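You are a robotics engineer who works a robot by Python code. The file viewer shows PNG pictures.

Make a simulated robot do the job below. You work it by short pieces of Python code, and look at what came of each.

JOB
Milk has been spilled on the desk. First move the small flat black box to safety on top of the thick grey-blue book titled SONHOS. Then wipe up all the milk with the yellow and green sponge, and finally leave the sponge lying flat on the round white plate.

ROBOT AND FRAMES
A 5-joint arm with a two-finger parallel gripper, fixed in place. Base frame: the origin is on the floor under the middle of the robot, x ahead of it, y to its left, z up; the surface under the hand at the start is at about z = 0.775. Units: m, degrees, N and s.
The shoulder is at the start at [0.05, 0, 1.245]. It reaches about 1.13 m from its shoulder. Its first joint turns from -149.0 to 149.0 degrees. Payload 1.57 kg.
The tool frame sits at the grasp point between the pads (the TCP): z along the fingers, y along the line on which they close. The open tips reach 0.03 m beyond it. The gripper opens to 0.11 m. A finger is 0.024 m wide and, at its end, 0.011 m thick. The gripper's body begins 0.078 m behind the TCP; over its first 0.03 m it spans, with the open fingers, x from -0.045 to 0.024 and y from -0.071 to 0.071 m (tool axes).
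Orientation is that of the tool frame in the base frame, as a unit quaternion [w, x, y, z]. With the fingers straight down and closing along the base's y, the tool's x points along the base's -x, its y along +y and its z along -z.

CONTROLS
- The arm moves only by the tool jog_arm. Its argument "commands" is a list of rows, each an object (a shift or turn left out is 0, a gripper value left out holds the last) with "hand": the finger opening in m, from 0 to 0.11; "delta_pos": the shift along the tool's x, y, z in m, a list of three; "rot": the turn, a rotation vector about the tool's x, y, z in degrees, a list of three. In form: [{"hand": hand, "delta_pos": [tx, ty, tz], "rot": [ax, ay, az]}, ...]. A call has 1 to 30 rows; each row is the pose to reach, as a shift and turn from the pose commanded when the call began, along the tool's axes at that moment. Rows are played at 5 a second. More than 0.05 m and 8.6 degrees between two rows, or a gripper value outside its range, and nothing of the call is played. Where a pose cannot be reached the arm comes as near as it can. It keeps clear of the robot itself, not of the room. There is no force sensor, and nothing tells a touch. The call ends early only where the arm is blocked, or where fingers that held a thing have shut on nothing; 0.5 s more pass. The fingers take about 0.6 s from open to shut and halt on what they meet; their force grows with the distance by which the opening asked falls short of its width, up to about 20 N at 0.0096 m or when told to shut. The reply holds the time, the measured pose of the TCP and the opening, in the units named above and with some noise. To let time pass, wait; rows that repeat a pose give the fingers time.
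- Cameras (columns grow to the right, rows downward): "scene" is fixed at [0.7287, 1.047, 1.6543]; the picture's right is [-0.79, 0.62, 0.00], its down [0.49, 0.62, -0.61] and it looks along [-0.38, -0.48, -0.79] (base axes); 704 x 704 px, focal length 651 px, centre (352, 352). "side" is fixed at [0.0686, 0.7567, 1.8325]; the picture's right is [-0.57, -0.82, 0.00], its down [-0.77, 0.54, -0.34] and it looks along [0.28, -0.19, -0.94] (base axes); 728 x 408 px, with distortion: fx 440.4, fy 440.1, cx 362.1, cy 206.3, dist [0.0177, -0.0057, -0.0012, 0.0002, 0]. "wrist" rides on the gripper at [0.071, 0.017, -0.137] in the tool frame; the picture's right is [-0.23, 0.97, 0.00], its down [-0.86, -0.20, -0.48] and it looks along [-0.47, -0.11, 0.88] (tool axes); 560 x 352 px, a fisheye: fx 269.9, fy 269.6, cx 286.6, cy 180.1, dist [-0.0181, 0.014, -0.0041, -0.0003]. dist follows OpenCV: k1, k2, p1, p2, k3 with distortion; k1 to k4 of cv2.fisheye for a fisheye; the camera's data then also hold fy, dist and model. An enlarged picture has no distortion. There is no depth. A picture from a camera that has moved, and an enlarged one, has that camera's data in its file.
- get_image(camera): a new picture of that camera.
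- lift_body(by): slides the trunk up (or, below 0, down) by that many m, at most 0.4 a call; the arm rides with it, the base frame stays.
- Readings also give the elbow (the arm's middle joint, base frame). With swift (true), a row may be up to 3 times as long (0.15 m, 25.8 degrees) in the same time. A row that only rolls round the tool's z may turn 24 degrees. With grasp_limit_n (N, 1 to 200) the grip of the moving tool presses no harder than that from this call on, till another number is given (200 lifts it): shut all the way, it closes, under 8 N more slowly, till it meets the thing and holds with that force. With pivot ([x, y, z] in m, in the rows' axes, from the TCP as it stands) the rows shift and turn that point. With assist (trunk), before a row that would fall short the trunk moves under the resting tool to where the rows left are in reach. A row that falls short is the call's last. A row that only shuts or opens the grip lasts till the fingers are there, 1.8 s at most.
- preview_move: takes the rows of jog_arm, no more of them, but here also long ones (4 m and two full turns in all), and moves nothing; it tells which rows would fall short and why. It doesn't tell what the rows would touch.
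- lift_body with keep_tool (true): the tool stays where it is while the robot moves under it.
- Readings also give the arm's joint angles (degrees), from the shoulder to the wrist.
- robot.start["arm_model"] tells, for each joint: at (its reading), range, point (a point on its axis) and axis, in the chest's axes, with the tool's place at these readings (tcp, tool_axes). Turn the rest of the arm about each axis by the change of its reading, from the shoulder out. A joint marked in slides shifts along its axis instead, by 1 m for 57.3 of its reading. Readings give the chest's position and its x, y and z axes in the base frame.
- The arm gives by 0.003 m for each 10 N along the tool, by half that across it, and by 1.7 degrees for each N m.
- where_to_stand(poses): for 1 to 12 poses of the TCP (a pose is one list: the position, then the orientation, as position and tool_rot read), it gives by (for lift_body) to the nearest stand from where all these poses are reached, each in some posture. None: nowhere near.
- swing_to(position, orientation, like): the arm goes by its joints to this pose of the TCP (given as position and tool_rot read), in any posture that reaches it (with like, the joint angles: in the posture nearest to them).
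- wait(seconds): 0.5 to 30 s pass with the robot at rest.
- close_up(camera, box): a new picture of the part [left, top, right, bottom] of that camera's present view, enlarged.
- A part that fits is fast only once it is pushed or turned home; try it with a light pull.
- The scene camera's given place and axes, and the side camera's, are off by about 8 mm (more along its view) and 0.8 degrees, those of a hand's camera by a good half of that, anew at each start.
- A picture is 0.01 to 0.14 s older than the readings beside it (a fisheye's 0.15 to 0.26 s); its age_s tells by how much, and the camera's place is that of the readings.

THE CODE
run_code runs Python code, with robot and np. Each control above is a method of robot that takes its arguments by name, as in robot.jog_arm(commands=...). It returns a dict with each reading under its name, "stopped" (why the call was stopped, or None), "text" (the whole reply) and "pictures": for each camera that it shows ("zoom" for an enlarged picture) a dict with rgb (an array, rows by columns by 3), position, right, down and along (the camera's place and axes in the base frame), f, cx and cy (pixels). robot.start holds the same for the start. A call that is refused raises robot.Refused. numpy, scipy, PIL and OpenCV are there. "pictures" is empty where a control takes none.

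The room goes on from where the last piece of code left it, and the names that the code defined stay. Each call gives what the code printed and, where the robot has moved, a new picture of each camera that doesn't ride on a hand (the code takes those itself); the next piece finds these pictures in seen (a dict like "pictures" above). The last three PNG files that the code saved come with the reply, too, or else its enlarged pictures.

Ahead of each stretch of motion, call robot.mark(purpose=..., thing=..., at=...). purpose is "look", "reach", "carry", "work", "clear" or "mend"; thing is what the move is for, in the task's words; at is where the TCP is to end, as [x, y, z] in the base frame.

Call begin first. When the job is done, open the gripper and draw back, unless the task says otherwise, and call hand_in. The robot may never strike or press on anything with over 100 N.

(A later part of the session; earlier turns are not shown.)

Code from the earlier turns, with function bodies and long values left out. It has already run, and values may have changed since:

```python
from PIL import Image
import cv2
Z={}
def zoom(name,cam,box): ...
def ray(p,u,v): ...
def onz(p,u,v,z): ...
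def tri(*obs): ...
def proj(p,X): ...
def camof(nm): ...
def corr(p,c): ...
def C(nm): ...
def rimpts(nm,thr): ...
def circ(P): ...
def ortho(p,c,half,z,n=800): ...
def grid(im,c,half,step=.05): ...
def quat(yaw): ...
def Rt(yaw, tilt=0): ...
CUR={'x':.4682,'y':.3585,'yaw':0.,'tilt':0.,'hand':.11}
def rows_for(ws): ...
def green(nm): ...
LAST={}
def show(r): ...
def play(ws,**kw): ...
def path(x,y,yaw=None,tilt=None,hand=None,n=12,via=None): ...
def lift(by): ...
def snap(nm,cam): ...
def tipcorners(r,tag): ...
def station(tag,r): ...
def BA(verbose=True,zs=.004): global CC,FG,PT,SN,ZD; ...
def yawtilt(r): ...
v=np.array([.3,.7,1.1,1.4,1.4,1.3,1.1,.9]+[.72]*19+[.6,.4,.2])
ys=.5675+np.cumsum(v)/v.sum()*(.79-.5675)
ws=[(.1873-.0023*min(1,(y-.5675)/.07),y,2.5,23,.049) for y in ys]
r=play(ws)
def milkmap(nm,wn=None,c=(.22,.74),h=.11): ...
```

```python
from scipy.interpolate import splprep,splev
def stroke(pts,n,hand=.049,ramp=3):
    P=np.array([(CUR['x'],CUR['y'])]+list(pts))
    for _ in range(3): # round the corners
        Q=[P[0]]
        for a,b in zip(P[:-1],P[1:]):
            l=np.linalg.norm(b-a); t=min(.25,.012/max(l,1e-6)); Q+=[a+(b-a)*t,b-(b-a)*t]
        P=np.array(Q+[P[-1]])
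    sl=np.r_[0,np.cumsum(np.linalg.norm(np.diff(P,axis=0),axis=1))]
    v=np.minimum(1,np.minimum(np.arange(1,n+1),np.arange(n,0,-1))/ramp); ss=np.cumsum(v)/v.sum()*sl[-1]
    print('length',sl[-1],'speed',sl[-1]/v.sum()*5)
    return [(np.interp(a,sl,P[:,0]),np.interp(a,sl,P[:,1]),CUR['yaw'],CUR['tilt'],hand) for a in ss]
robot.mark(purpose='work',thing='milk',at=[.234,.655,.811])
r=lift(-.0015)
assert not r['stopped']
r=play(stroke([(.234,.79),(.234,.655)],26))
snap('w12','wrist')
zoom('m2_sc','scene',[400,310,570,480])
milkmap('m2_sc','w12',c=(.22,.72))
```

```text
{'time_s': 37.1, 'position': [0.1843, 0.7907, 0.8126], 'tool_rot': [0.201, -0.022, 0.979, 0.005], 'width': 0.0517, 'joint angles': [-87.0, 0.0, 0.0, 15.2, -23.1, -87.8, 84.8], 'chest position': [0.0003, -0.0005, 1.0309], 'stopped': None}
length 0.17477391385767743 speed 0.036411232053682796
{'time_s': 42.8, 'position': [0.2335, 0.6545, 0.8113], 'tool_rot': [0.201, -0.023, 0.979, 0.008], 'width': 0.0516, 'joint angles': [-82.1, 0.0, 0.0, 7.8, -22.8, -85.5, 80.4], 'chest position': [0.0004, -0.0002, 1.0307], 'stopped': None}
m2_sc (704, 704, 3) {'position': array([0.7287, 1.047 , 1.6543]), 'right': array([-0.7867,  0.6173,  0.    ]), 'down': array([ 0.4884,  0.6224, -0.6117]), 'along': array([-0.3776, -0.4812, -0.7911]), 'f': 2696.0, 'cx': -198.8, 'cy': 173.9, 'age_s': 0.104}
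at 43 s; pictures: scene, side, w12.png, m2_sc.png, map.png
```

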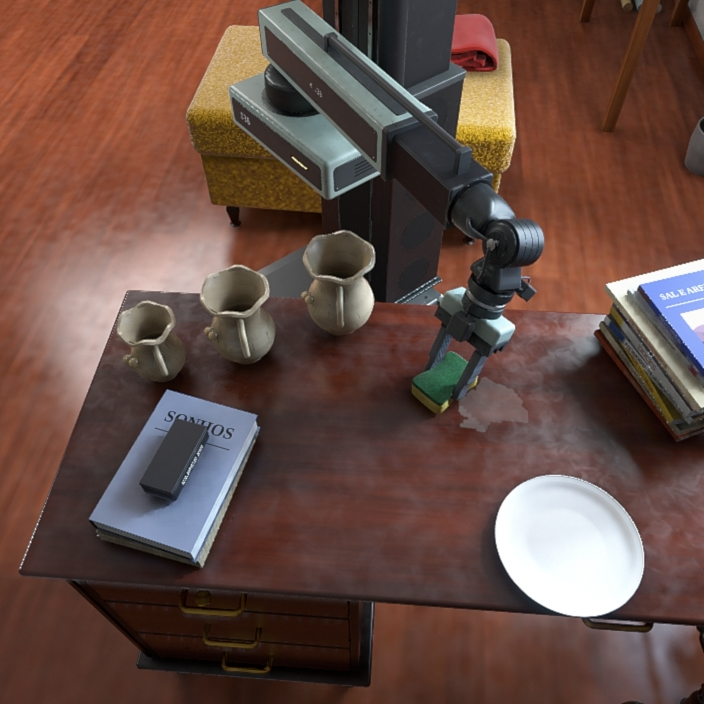

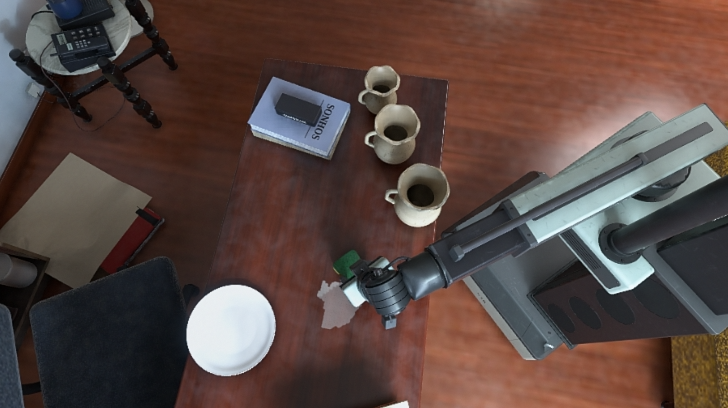

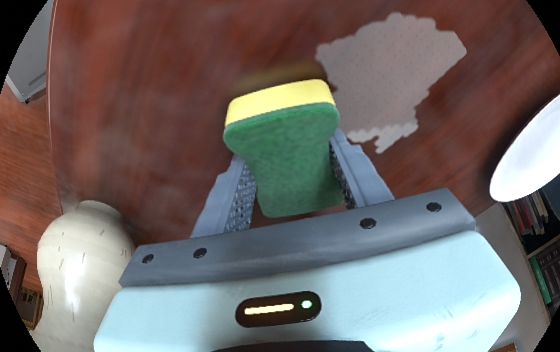

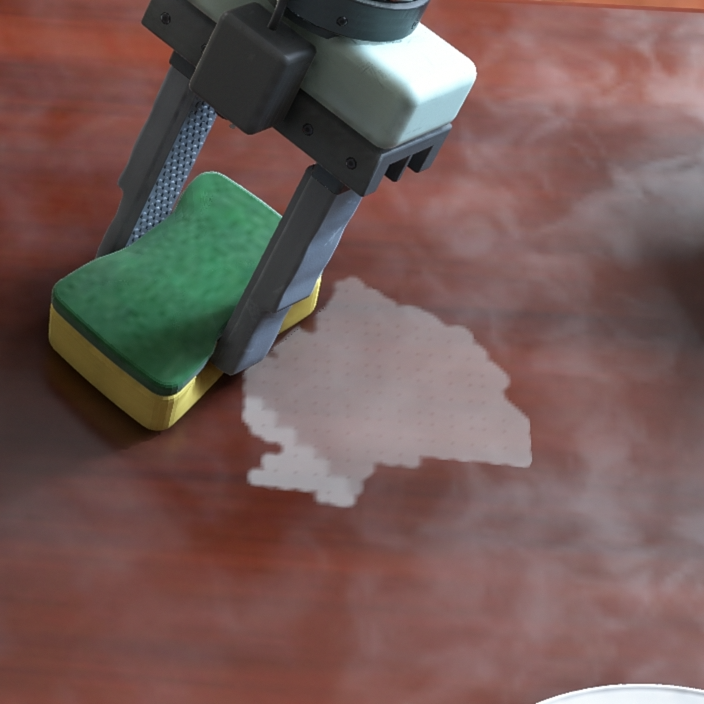

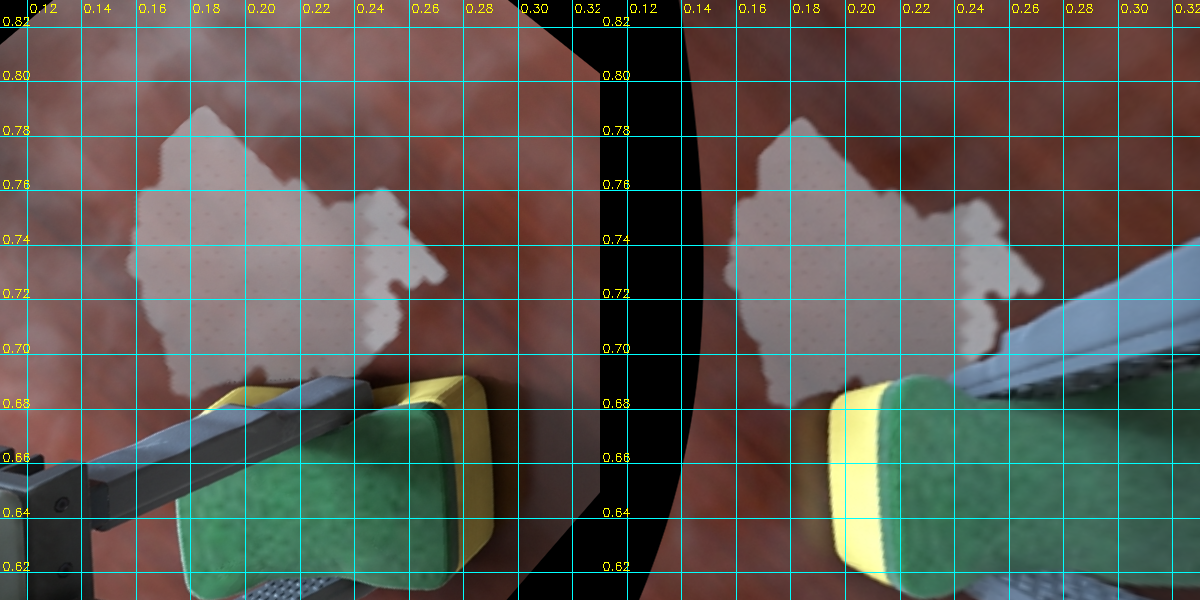

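```python
zoom('w12z','wrist',[200,50,380,200])
zoom('g12_sc','scene',[400,340,490,430])
Z['s2_sc']=seen['scene'];Z['s2_si']=seen['side']
def prof(nm,y,xs=np.arange(.14,.30,.01)):
    im=cv2.GaussianBlur(Z[nm]['rgb'],(0,0),1.0 if Z[nm]['f']<1000 else 3); uv=proj(C(nm),[(x,y,.7755) for x in xs]).round().astype(int)
    print(nm,y,im[uv[:,1],uv[:,0],1])
for nm in ['m1_sc','m2_sc','s2_sc','w11','w12']: prof(nm,.735); prof(nm,.71)
for z in [.801,.803,.8055]:
    P=np.array([onz(C('g12_sc'),u,v,z) for u,v in green('g12_sc')]); print(z,cv2.minAreaRect((P[:,:2]*1000).astype(np.float32)))
```

```text
w12z (560, 560, 3) {'position': array([0.1127, 0.665 , 0.9081]), 'right': array([0.1626, 0.9822, 0.0949]), 'down': array([ 0.6056, -0.1753,  0.7762]), 'along': array([ 0.779 , -0.0686, -0.6232]), 'f': 736.5, 'cx': 268.3, 'cy': 454.8, 'age_s': 0.226}
g12_sc (704, 704, 3) {'position': array([0.7287, 1.047 , 1.6543]), 'right': array([-0.7867,  0.6173,  0.    ]), 'down': array([ 0.4884,  0.6224, -0.6117]), 'along': array([-0.3776, -0.4812, -0.7911]), 'f': 5092.5, 'cx': -375.5, 'cy': 93.9, 'age_s': 0.104}
m1_sc 0.735 [ 49  55  55 164 163 162 162 161 158 156 145 251 249  94  50  52]
m1_sc 0.71 [ 76  83  68 149 155 151 154 152 151 150 145 215  52  57  64  63]
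m2_sc 0.735 [ 97  88 141 140 140 140 143 144 142 140 129 161 158 101  48  50]
m2_sc 0.71 [ 84  92  75 128 130 125 133 132 129 127 125 163  56  57  58  55]
s2_sc 0.735 [ 79  76  98  97  97  97 101 101 100  95  86 100  95  67  39  41]
s2_sc 0.71 [ 72  77  64  92  91  88  96  93  89  87  86 105  48  46  48  45]
w11 0.735 [ 55  54 168 167 166 167 165 161 116 122 101  96  84  84  88  51]
w11 0.71 [ 55  55  48 158 156 159 160 159 158 157 147 150 147 142 133  90]
w12 0.735 [255  52 126 126 126 125 128 127 128 126 125 156 153  49  49  50]
w12 0.71 [237  57  52 119 118 118 120 119 117 117 118 158  61 144 146 149]
0.801 ((238.5064697265625, 651.22705078125), (93.94884490966797, 52.94102478027344), 3.341639280319214)
0.803 ((239.6577606201172, 652.1417236328125), (93.7313232421875, 52.81840515136719), 3.341689109802246)
0.8055 ((241.09686279296875, 653.28515625), (93.45941925048828, 52.66521453857422), 3.3416831493377686)
at 43 s; pictures: w12z.png, g12_sc.png
```

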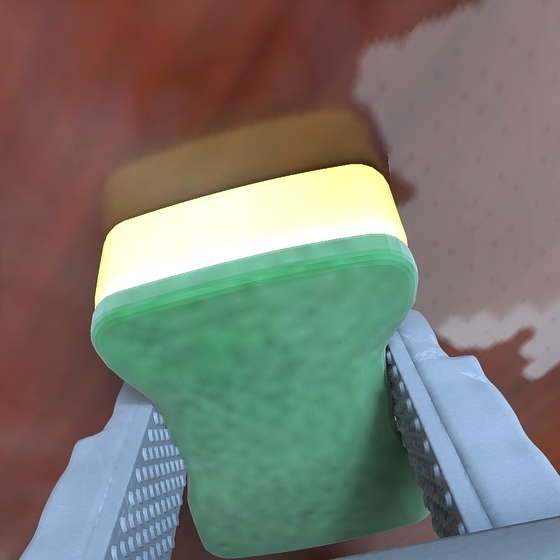

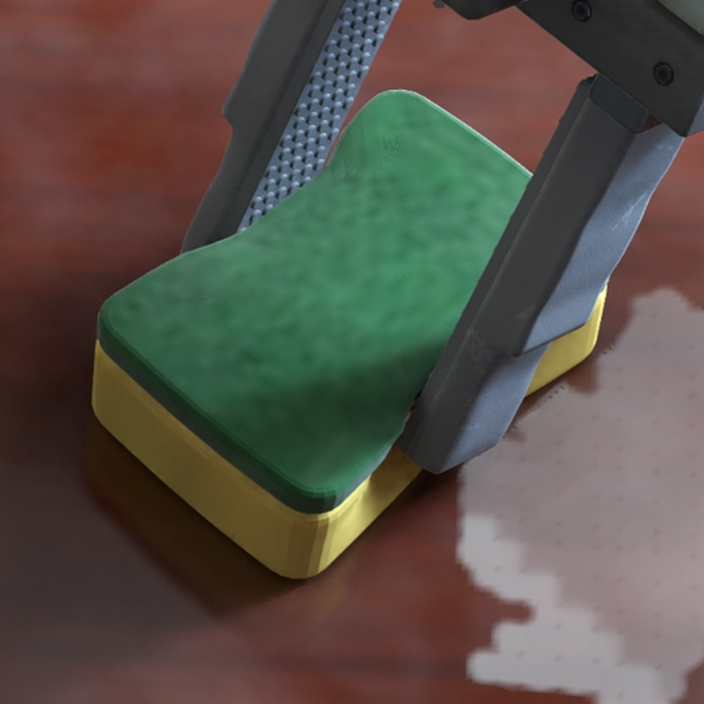

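```python
r=robot.wait(seconds=6); show(r)
snap('w13','wrist')
zoom('m3_sc','scene',[400,310,570,480])
for nm in ['w12','w13','m2_sc','m3_sc']: prof(nm,.735)
```

```text
{'time_s': 48.8, 'position': [0.2335, 0.6545, 0.8113], 'tool_rot': [0.201, -0.023, 0.979, 0.008], 'width': 0.0516, 'joint angles': [-82.1, 0.0, 0.0, 7.8, -22.8, -85.5, 80.4], 'chest position': [0.0004, -0.0002, 1.0307], 'stopped': None}
m3_sc (704, 704, 3) {'position': array([0.7287, 1.047 , 1.6543]), 'right': array([-0.7867,  0.6173,  0.    ]), 'down': array([ 0.4884,  0.6224, -0.6117]), 'along': array([-0.3776, -0.4812, -0.7911]), 'f': 2696.0, 'cx': -198.8, 'cy': 173.9, 'age_s': 0.081}
w12 0.735 [255  52 126 126 126 125 128 127 128 126 125 156 153  49  49  50]
w13 0.735 [246  48  87  86  87  87  91  90  90  89  86 107 104  45  46  44]
m2_sc 0.735 [ 97  88 141 140 140 140 143 144 142 140 129 161 158 101  48  50]
m3_sc 0.735 [ 96  88 113 110 111 112 118 120 117 115 100 123 118  80  48  50]
at 49 s; pictures: scene, side, w13.png, m3_sc.png
```

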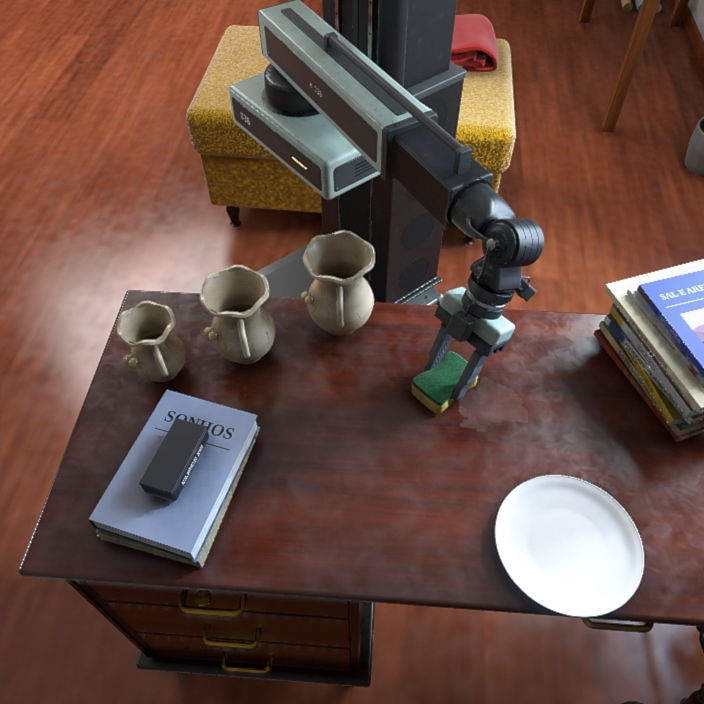

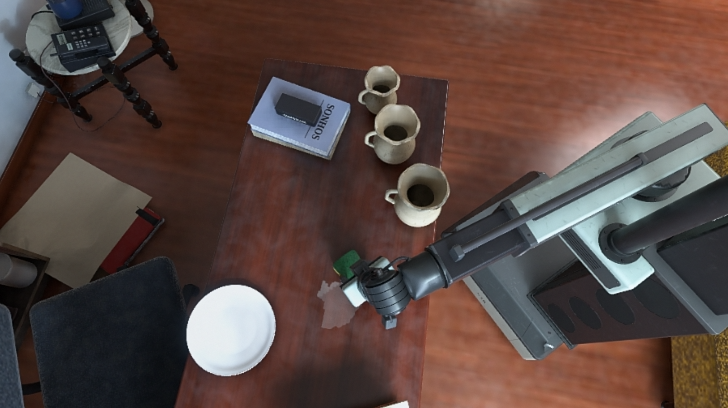

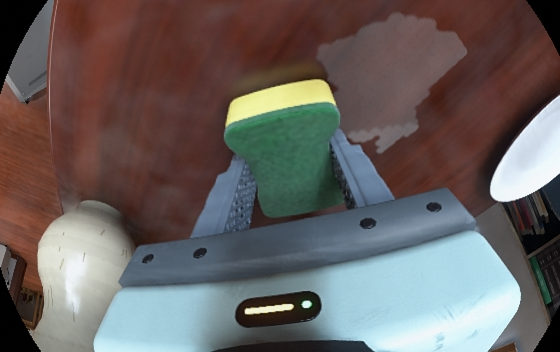

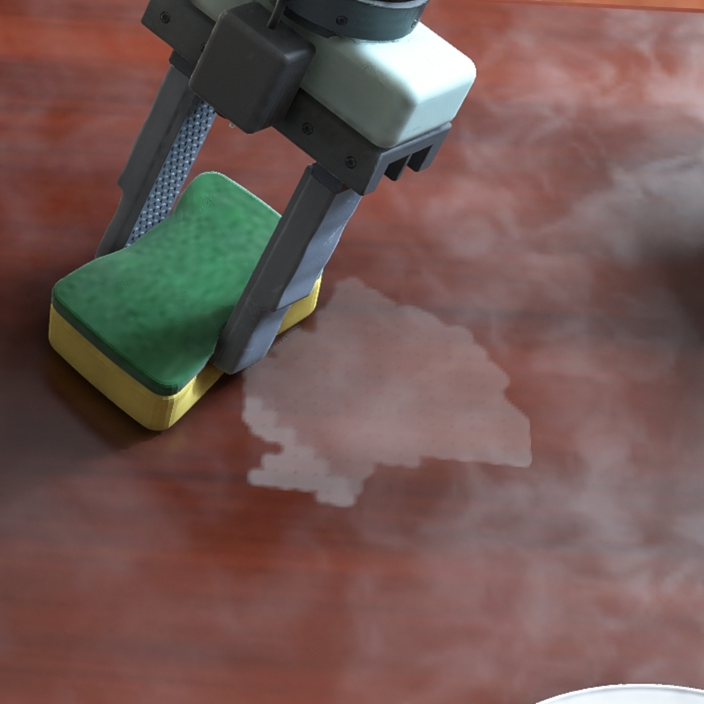

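```python
PL=np.array([.2955,.960]); pyaw=np.degrees(np.arctan2(PL[1],PL[0]-.05)); u=np.array([np.cos(np.radians(pyaw)),np.sin(np.radians(pyaw))]); G=PL-.008*u
robot.mark(purpose='carry',thing='yellow and green sponge',at=[float(G[0]),float(G[1]),.821])
r=lift(.045)
snap('w14','wrist')
zoom('m4_sc','scene',[390,300,570,480])
zoom('m4_si','side',[290,235,400,345])
ws=path(G[0],G[1],pyaw,23,hand=.049,n=18)
print(robot.preview_move(commands=rows_for(ws))['text'])
```

```text
{'time_s': 49.9, 'position': [0.2344, 0.6549, 0.8568], 'tool_rot': [0.2, -0.022, 0.979, 0.007], 'width': 0.0515, 'joint angles': [-82.0, 0.0, 0.0, 7.8, -22.7, -85.7, 80.3], 'chest position': [0.0001, 0.0011, 1.0746], 'stopped': None}
m4_sc (704, 704, 3) {'position': array([0.7287, 1.047 , 1.6543]), 'right': array([-0.7867,  0.6173,  0.    ]), 'down': array([ 0.4884,  0.6224, -0.6117]), 'along': array([-0.3776, -0.4812, -0.7911]), 'f': 2546.3, 'cx': -148.6, 'cy': 203.4, 'age_s': 0.073}
m4_si (409, 728, 3) {'position': array([0.0686, 0.7567, 1.8325]), 'right': array([-0.5687, -0.8226,  0.    ]), 'down': array([-0.7747,  0.5356, -0.3362]), 'along': array([ 0.2765, -0.1912, -0.9418]), 'f': 1636.6, 'cx': 427.5, 'cy': -106.9, 'age_s': 0.08}
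every row is in reach
at 50 s; pictures: scene, side, w14.png, m4_sc.png, m4_si.png
```

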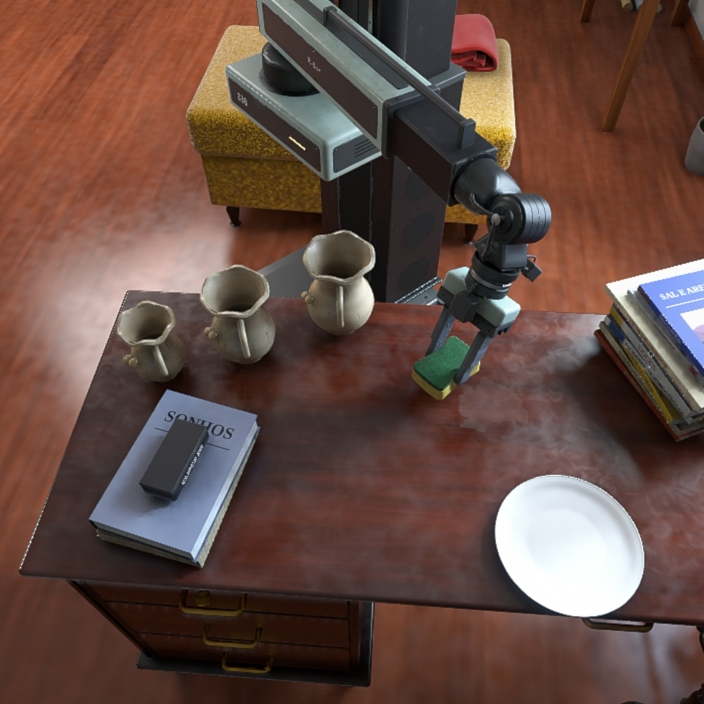

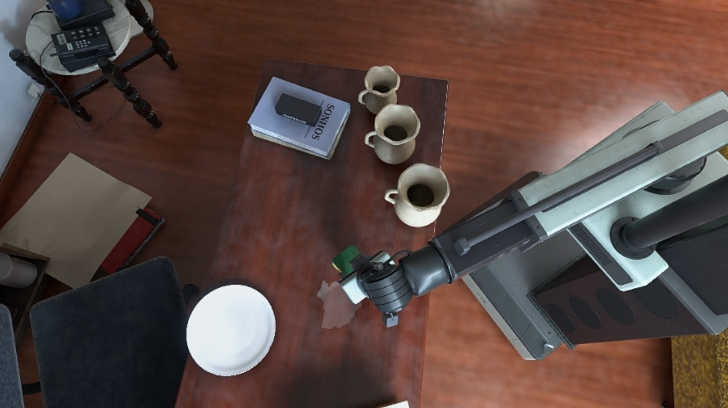

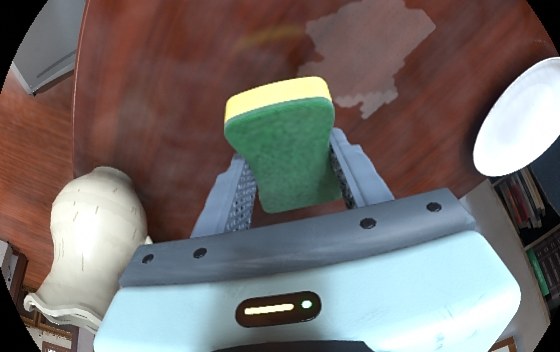

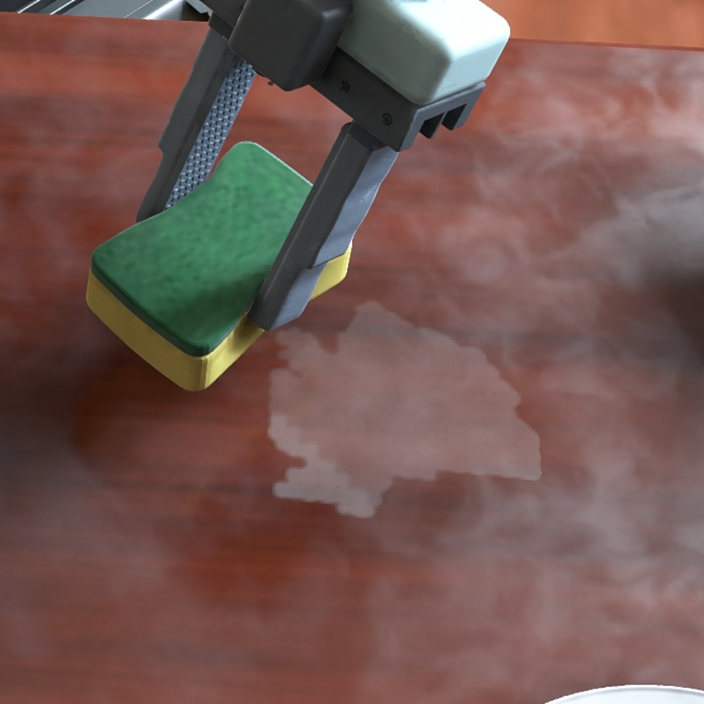

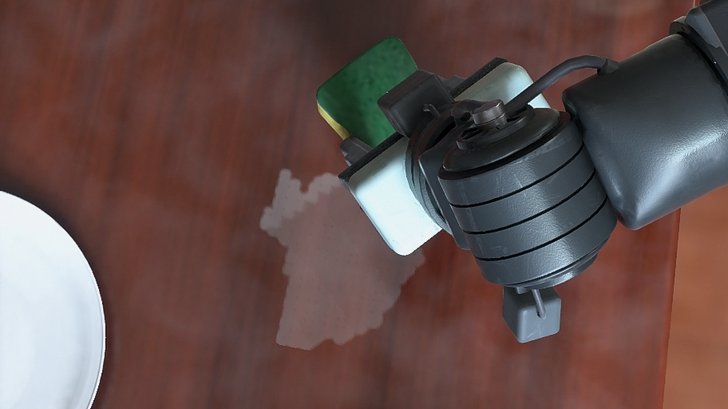

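```python
r=play(ws); print(yawtilt(r))
snap('w15','wrist')
zoom('m5_sc','scene',[390,300,570,480])
zoom('p5_sc','scene',[480,445,670,635])
```

```text
{'time_s': 53.7, 'position': [0.2941, 0.9525, 0.8562], 'tool_rot': [0.16, -0.599, 0.775, 0.124], 'width': 0.0515, 'joint angles': [-75.6, 0.0, 0.0, 21.1, 0.0, -66.6, 0.2], 'chest position': [0.0001, 0.0012, 1.0742], 'stopped': None}
(np.float64(75.39440046942268), np.float64(23.35285842901164), np.float64(0.032439220603557466))
m5_sc (704, 704, 3) {'position': array([0.7287, 1.047 , 1.6543]), 'right': array([-0.7867,  0.6173,  0.    ]), 'down': array([ 0.4884,  0.6224, -0.6117]), 'along': array([-0.3776, -0.4812, -0.7911]), 'f': 2546.3, 'cx': -148.6, 'cy': 203.4, 'age_s': 0.078}
p5_sc (704, 704, 3) {'position': array([0.7287, 1.047 , 1.6543]), 'right': array([-0.7867,  0.6173,  0.    ]), 'down': array([ 0.4884,  0.6224, -0.6117]), 'along': array([-0.3776, -0.4812, -0.7911]), 'f': 2412.2, 'cx': -474.3, 'cy': -344.6, 'age_s': 0.078}
at 54 s; pictures: scene, side, w15.png, m5_sc.png, p5_sc.png
```

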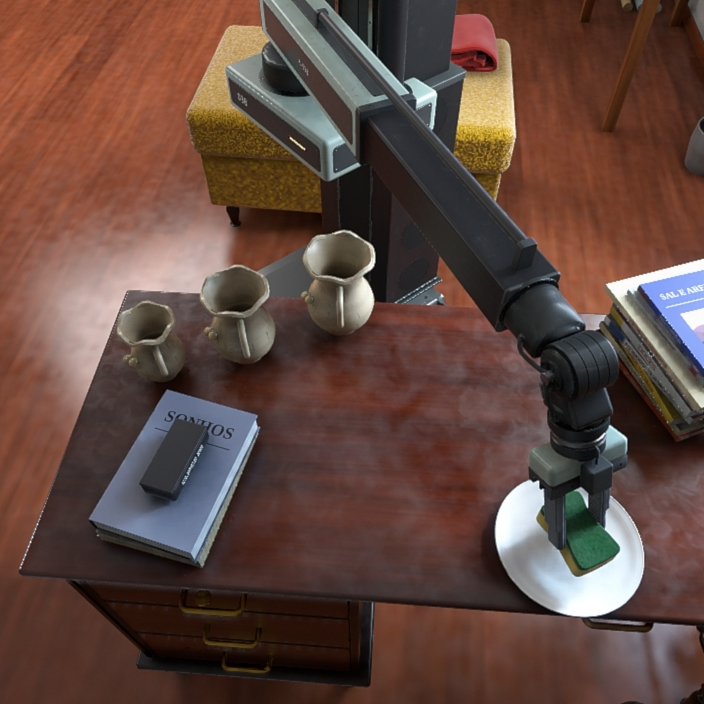

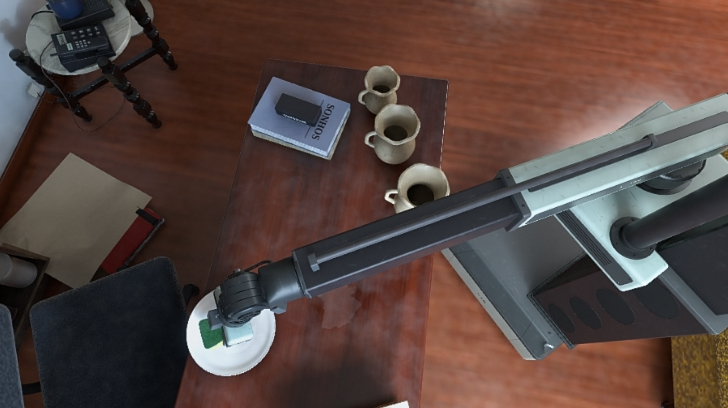

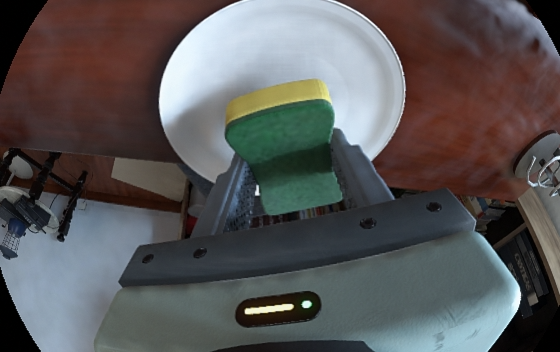

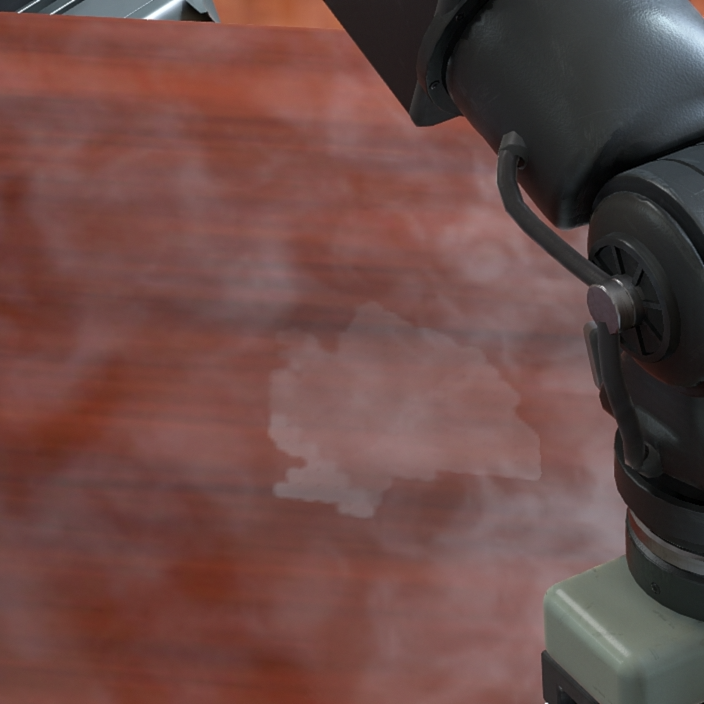

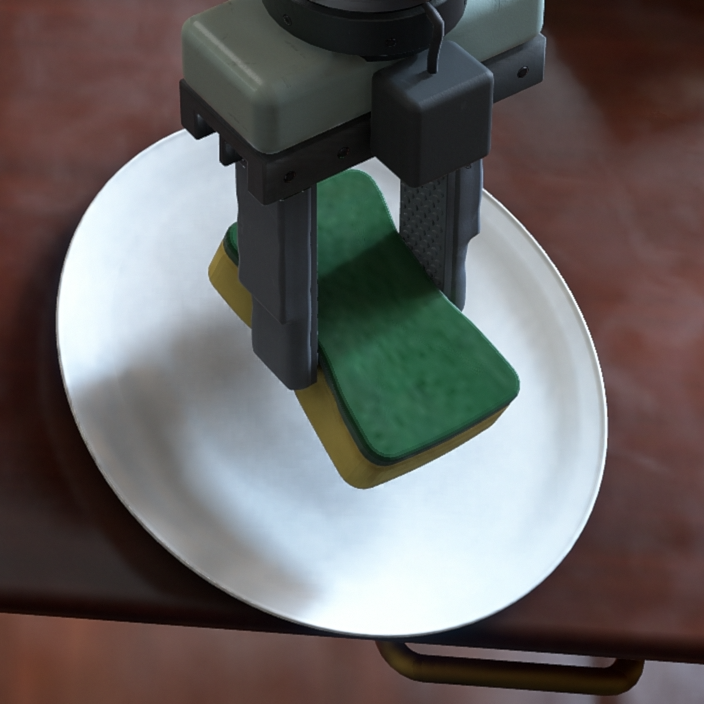

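```python
a=[(182,320),(190,385),(215,430),(260,472),(330,497),(495,380),(480,310),(440,255),(380,218),(310,208),(250,220)]
b=[(377,120),(330,137),(302,175),(295,215),(305,252),(335,280),(370,287),(410,275),(440,245),(458,200),(448,155),(420,128)]
for z in [.776,.78,.784]:
    print(z,circ(np.array([onz(C('pl_sc'),*q,z) for q in a])),circ(np.array([onz(C('pl_si'),*q,z) for q in b])))
# sponge's front bottom corner, given its place in the hand
for z in [.814,.817,.82]:
    X=onz(C('p5_sc'),362,488,z); d=X[:2]-np.array(LAST['position'][:2]); print(z,d@u,d@[-u[1],u[0]])
X=onz(C('g12_sc'),298,578,.7755); d=X[:2]-[.2338,.6548]; u2=np.array([np.cos(.044),np.sin(.044)]); print(d@u2,d@[-u2[1],u2[0]])
```

```text
0.776 (array([0.2923, 0.9608]), np.float64(0.0555800431387563), np.float64(0.0010920466401060252)) (array([0.2955, 0.9606]), np.float64(0.05514978439380319), np.float64(0.0005186827123073485))
0.78 (array([0.2943, 0.9612]), np.float64(0.05532991374896492), np.float64(0.001087132053065669)) (array([0.2946, 0.9599]), np.float64(0.05494112016108741), np.float64(0.0005167202290197686))
0.784 (array([0.2963, 0.9616]), np.float64(0.05507978435917046), np.float64(0.0010822174660253341)) (array([0.2938, 0.9591]), np.float64(0.05473245592838041), np.float64(0.0005147577457321645))
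0.814 0.057538336484125256 -0.025720931429978965
0.817 0.05804172064458619 -0.02705705124330438
0.82 0.05854510480504711 -0.02839317105662974
0.05267247170802418 0.03359755920469621
at 54 s; pictures: none, as the robot has not moved
```

```python
r=lift(-.0368)
robot.mark(purpose='clear',thing='yellow and green sponge',at=[float(G[0]),float(G[1]),.95])
r=play([(G[0],G[1],pyaw,23,.083)])
assert r['width']>.072
r=lift(.13)
snap('w16','wrist')
zoom('p6_sc','scene',[480,445,670,635])
zoom('m6_si','side',[290,235,400,345])
```

```text
{'time_s': 54.8, 'position': [0.2934, 0.9515, 0.8207], 'tool_rot': [0.16, -0.599, 0.775, 0.125], 'width': 0.0517, 'joint angles': [-75.6, 0.0, 0.0, 21.1, 0.0, -66.6, 0.3], 'chest position': [0.0002, 0.0003, 1.0385], 'stopped': None}
{'time_s': 55.4, 'position': [0.2935, 0.9517, 0.8206], 'tool_rot': [0.156, -0.6, 0.775, 0.123], 'width': 0.083, 'joint angles': [-75.6, 0.0, 0.0, 21.2, 0.2, -67.1, 0.2], 'chest position': [0.0, 0.0001, 1.0405], 'stopped': None}
{'time_s': 57.4, 'position': [0.2936, 0.9506, 0.9498], 'tool_rot': [0.156, -0.6, 0.775, 0.123], 'width': 0.083, 'joint angles': [-75.6, 0.0, 0.0, 21.2, 0.2, -67.1, 0.2], 'chest position': [-0.0002, -0.0009, 1.1689], 'stopped': None}
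p6_sc (704, 704, 3) {'position': array([0.7287, 1.047 , 1.6543]), 'right': array([-0.7867,  0.6173,  0.    ]), 'down': array([ 0.4884,  0.6224, -0.6117]), 'along': array([-0.3776, -0.4812, -0.7911]), 'f': 2412.2, 'cx': -474.3, 'cy': -344.6, 'age_s': 0.107}
m6_si (409, 728, 3) {'position': array([0.0686, 0.7567, 1.8325]), 'right': array([-0.5687, -0.8226,  0.    ]), 'down': array([-0.7747,  0.5356, -0.3362]), 'along': array([ 0.2765, -0.1912, -0.9418]), 'f': 1636.6, 'cx': 427.5, 'cy': -106.9, 'age_s': 0.114}
at 57 s; pictures: scene, side, w16.png, p6_sc.png, m6_si.png
```

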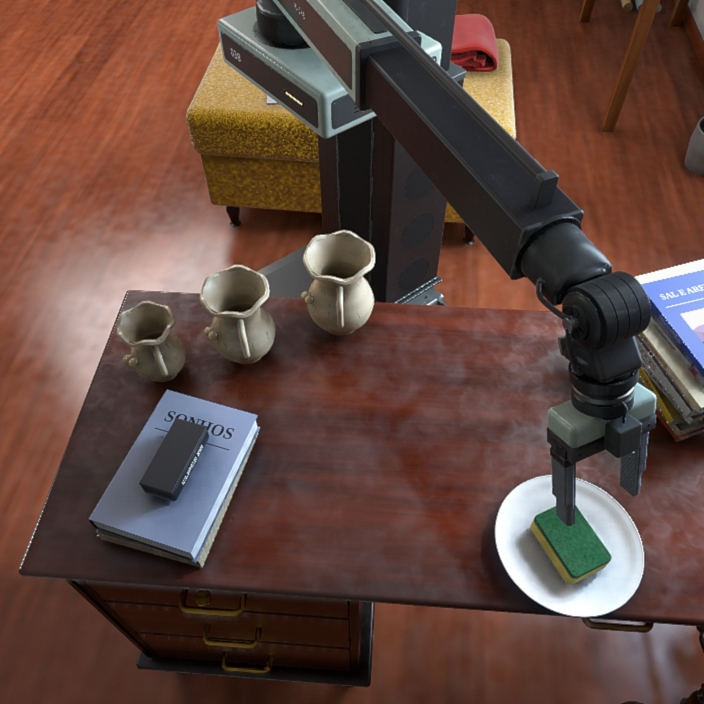

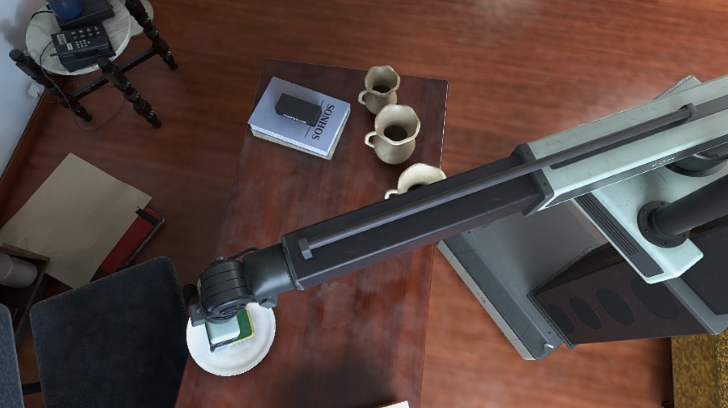

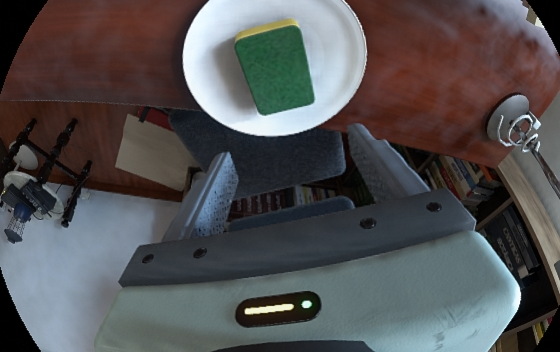

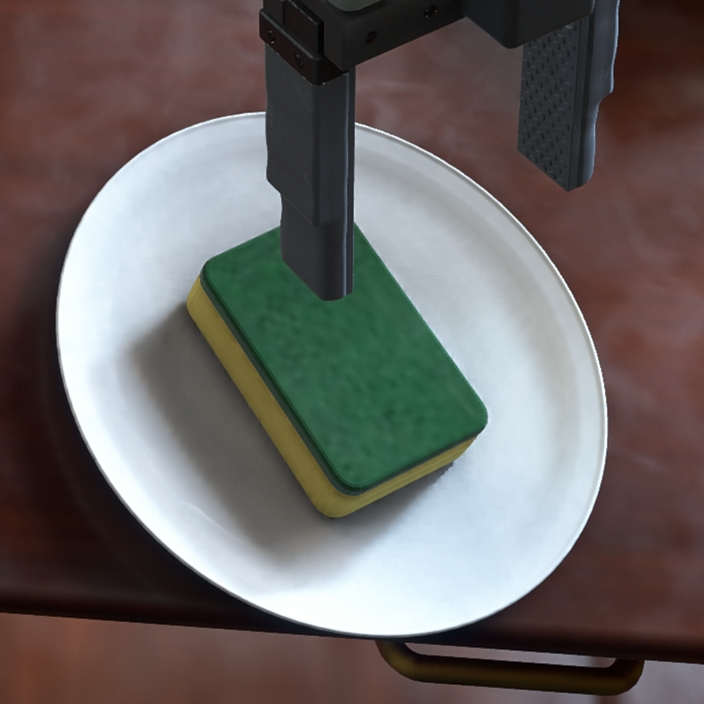

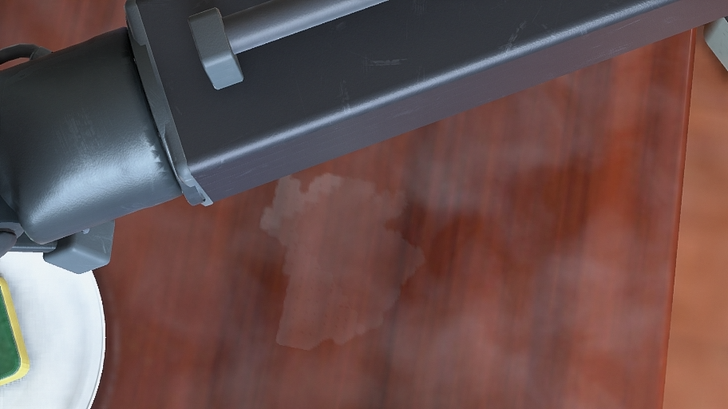

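```python
r=robot.wait(seconds=10)
zoom('m7_sc','scene',[390,300,570,480])
zoom('m7_si','side',[290,235,400,345])
zoom('bk7_sc','scene',[75,380,275,580]);
```

```text
m7_sc (704, 704, 3) {'position': array([0.7287, 1.047 , 1.6543]), 'right': array([-0.7867,  0.6173,  0.    ]), 'down': array([ 0.4884,  0.6224, -0.6117]), 'along': array([-0.3776, -0.4812, -0.7911]), 'f': 2546.3, 'cx': -148.6, 'cy': 203.4, 'age_s': 0.068}
m7_si (409, 728, 3) {'position': array([0.0686, 0.7567, 1.8325]), 'right': array([-0.5687, -0.8226,  0.    ]), 'down': array([-0.7747,  0.5356, -0.3362]), 'along': array([ 0.2765, -0.1912, -0.9418]), 'f': 1636.6, 'cx': 427.5, 'cy': -106.9, 'age_s': 0.076}
bk7_sc (704, 704, 3) {'position': array([0.7287, 1.047 , 1.6543]), 'right': array([-0.7867,  0.6173,  0.    ]), 'down': array([ 0.4884,  0.6224, -0.6117]), 'along': array([-0.3776, -0.4812, -0.7911]), 'f': 2291.6, 'cx': 975.0, 'cy': -98.6, 'age_s': 0.068}
at 67 s; pictures: scene, side, m7_sc.png, m7_si.png, bk7_sc.png
```

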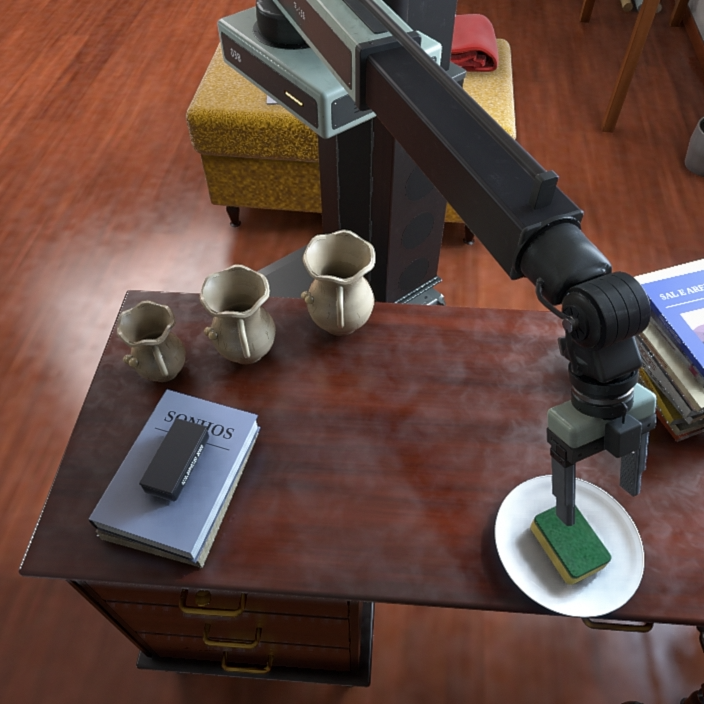

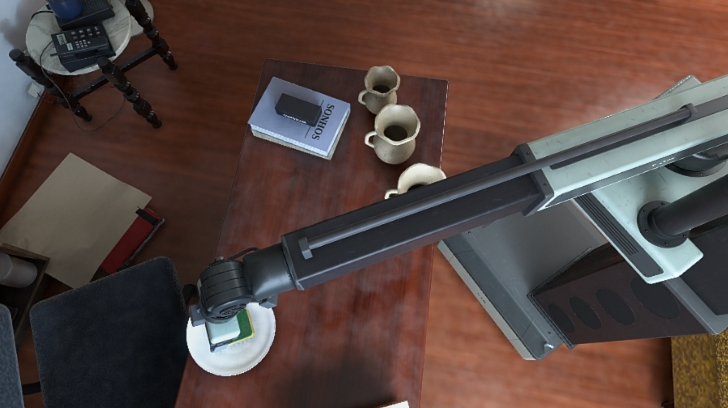

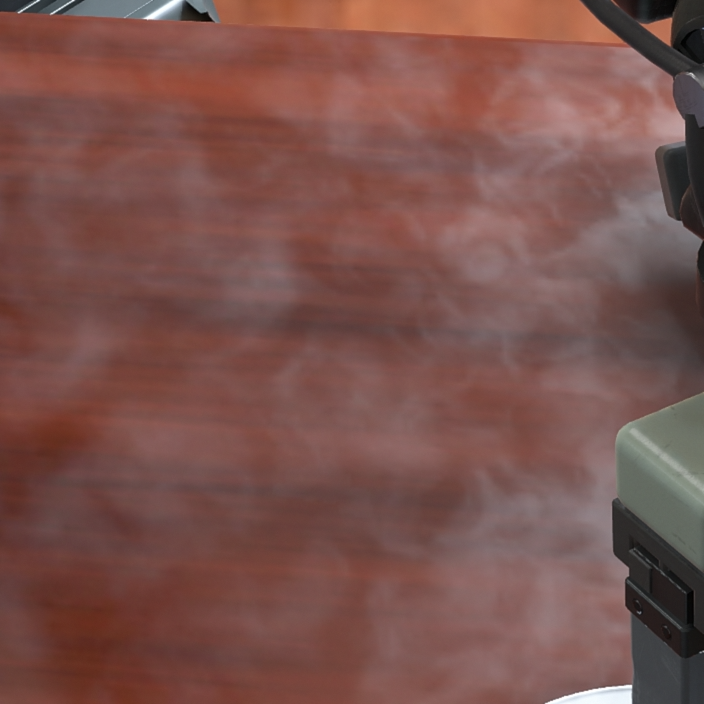

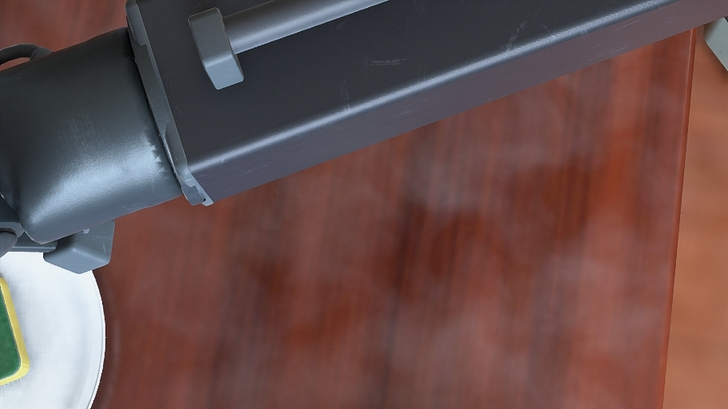

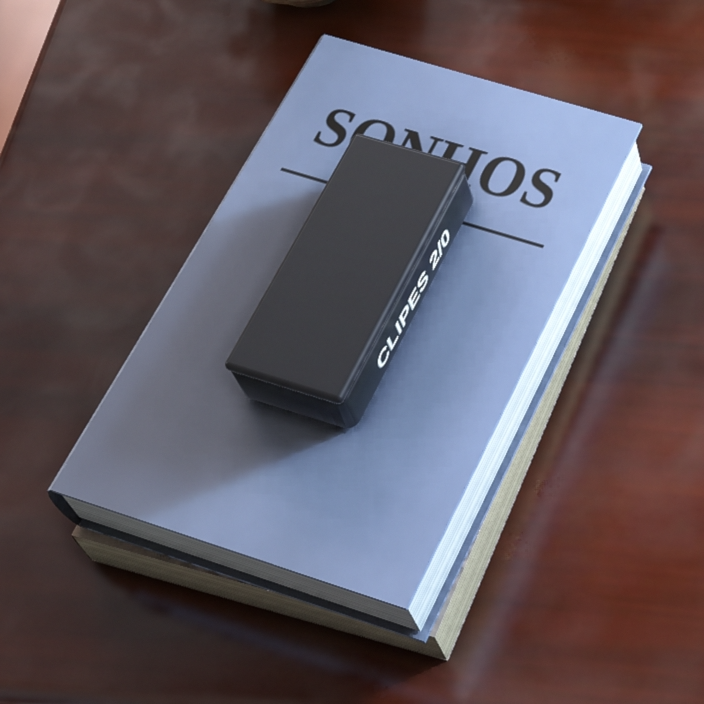

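Request:
hand_in()

```text
Handed in.
```

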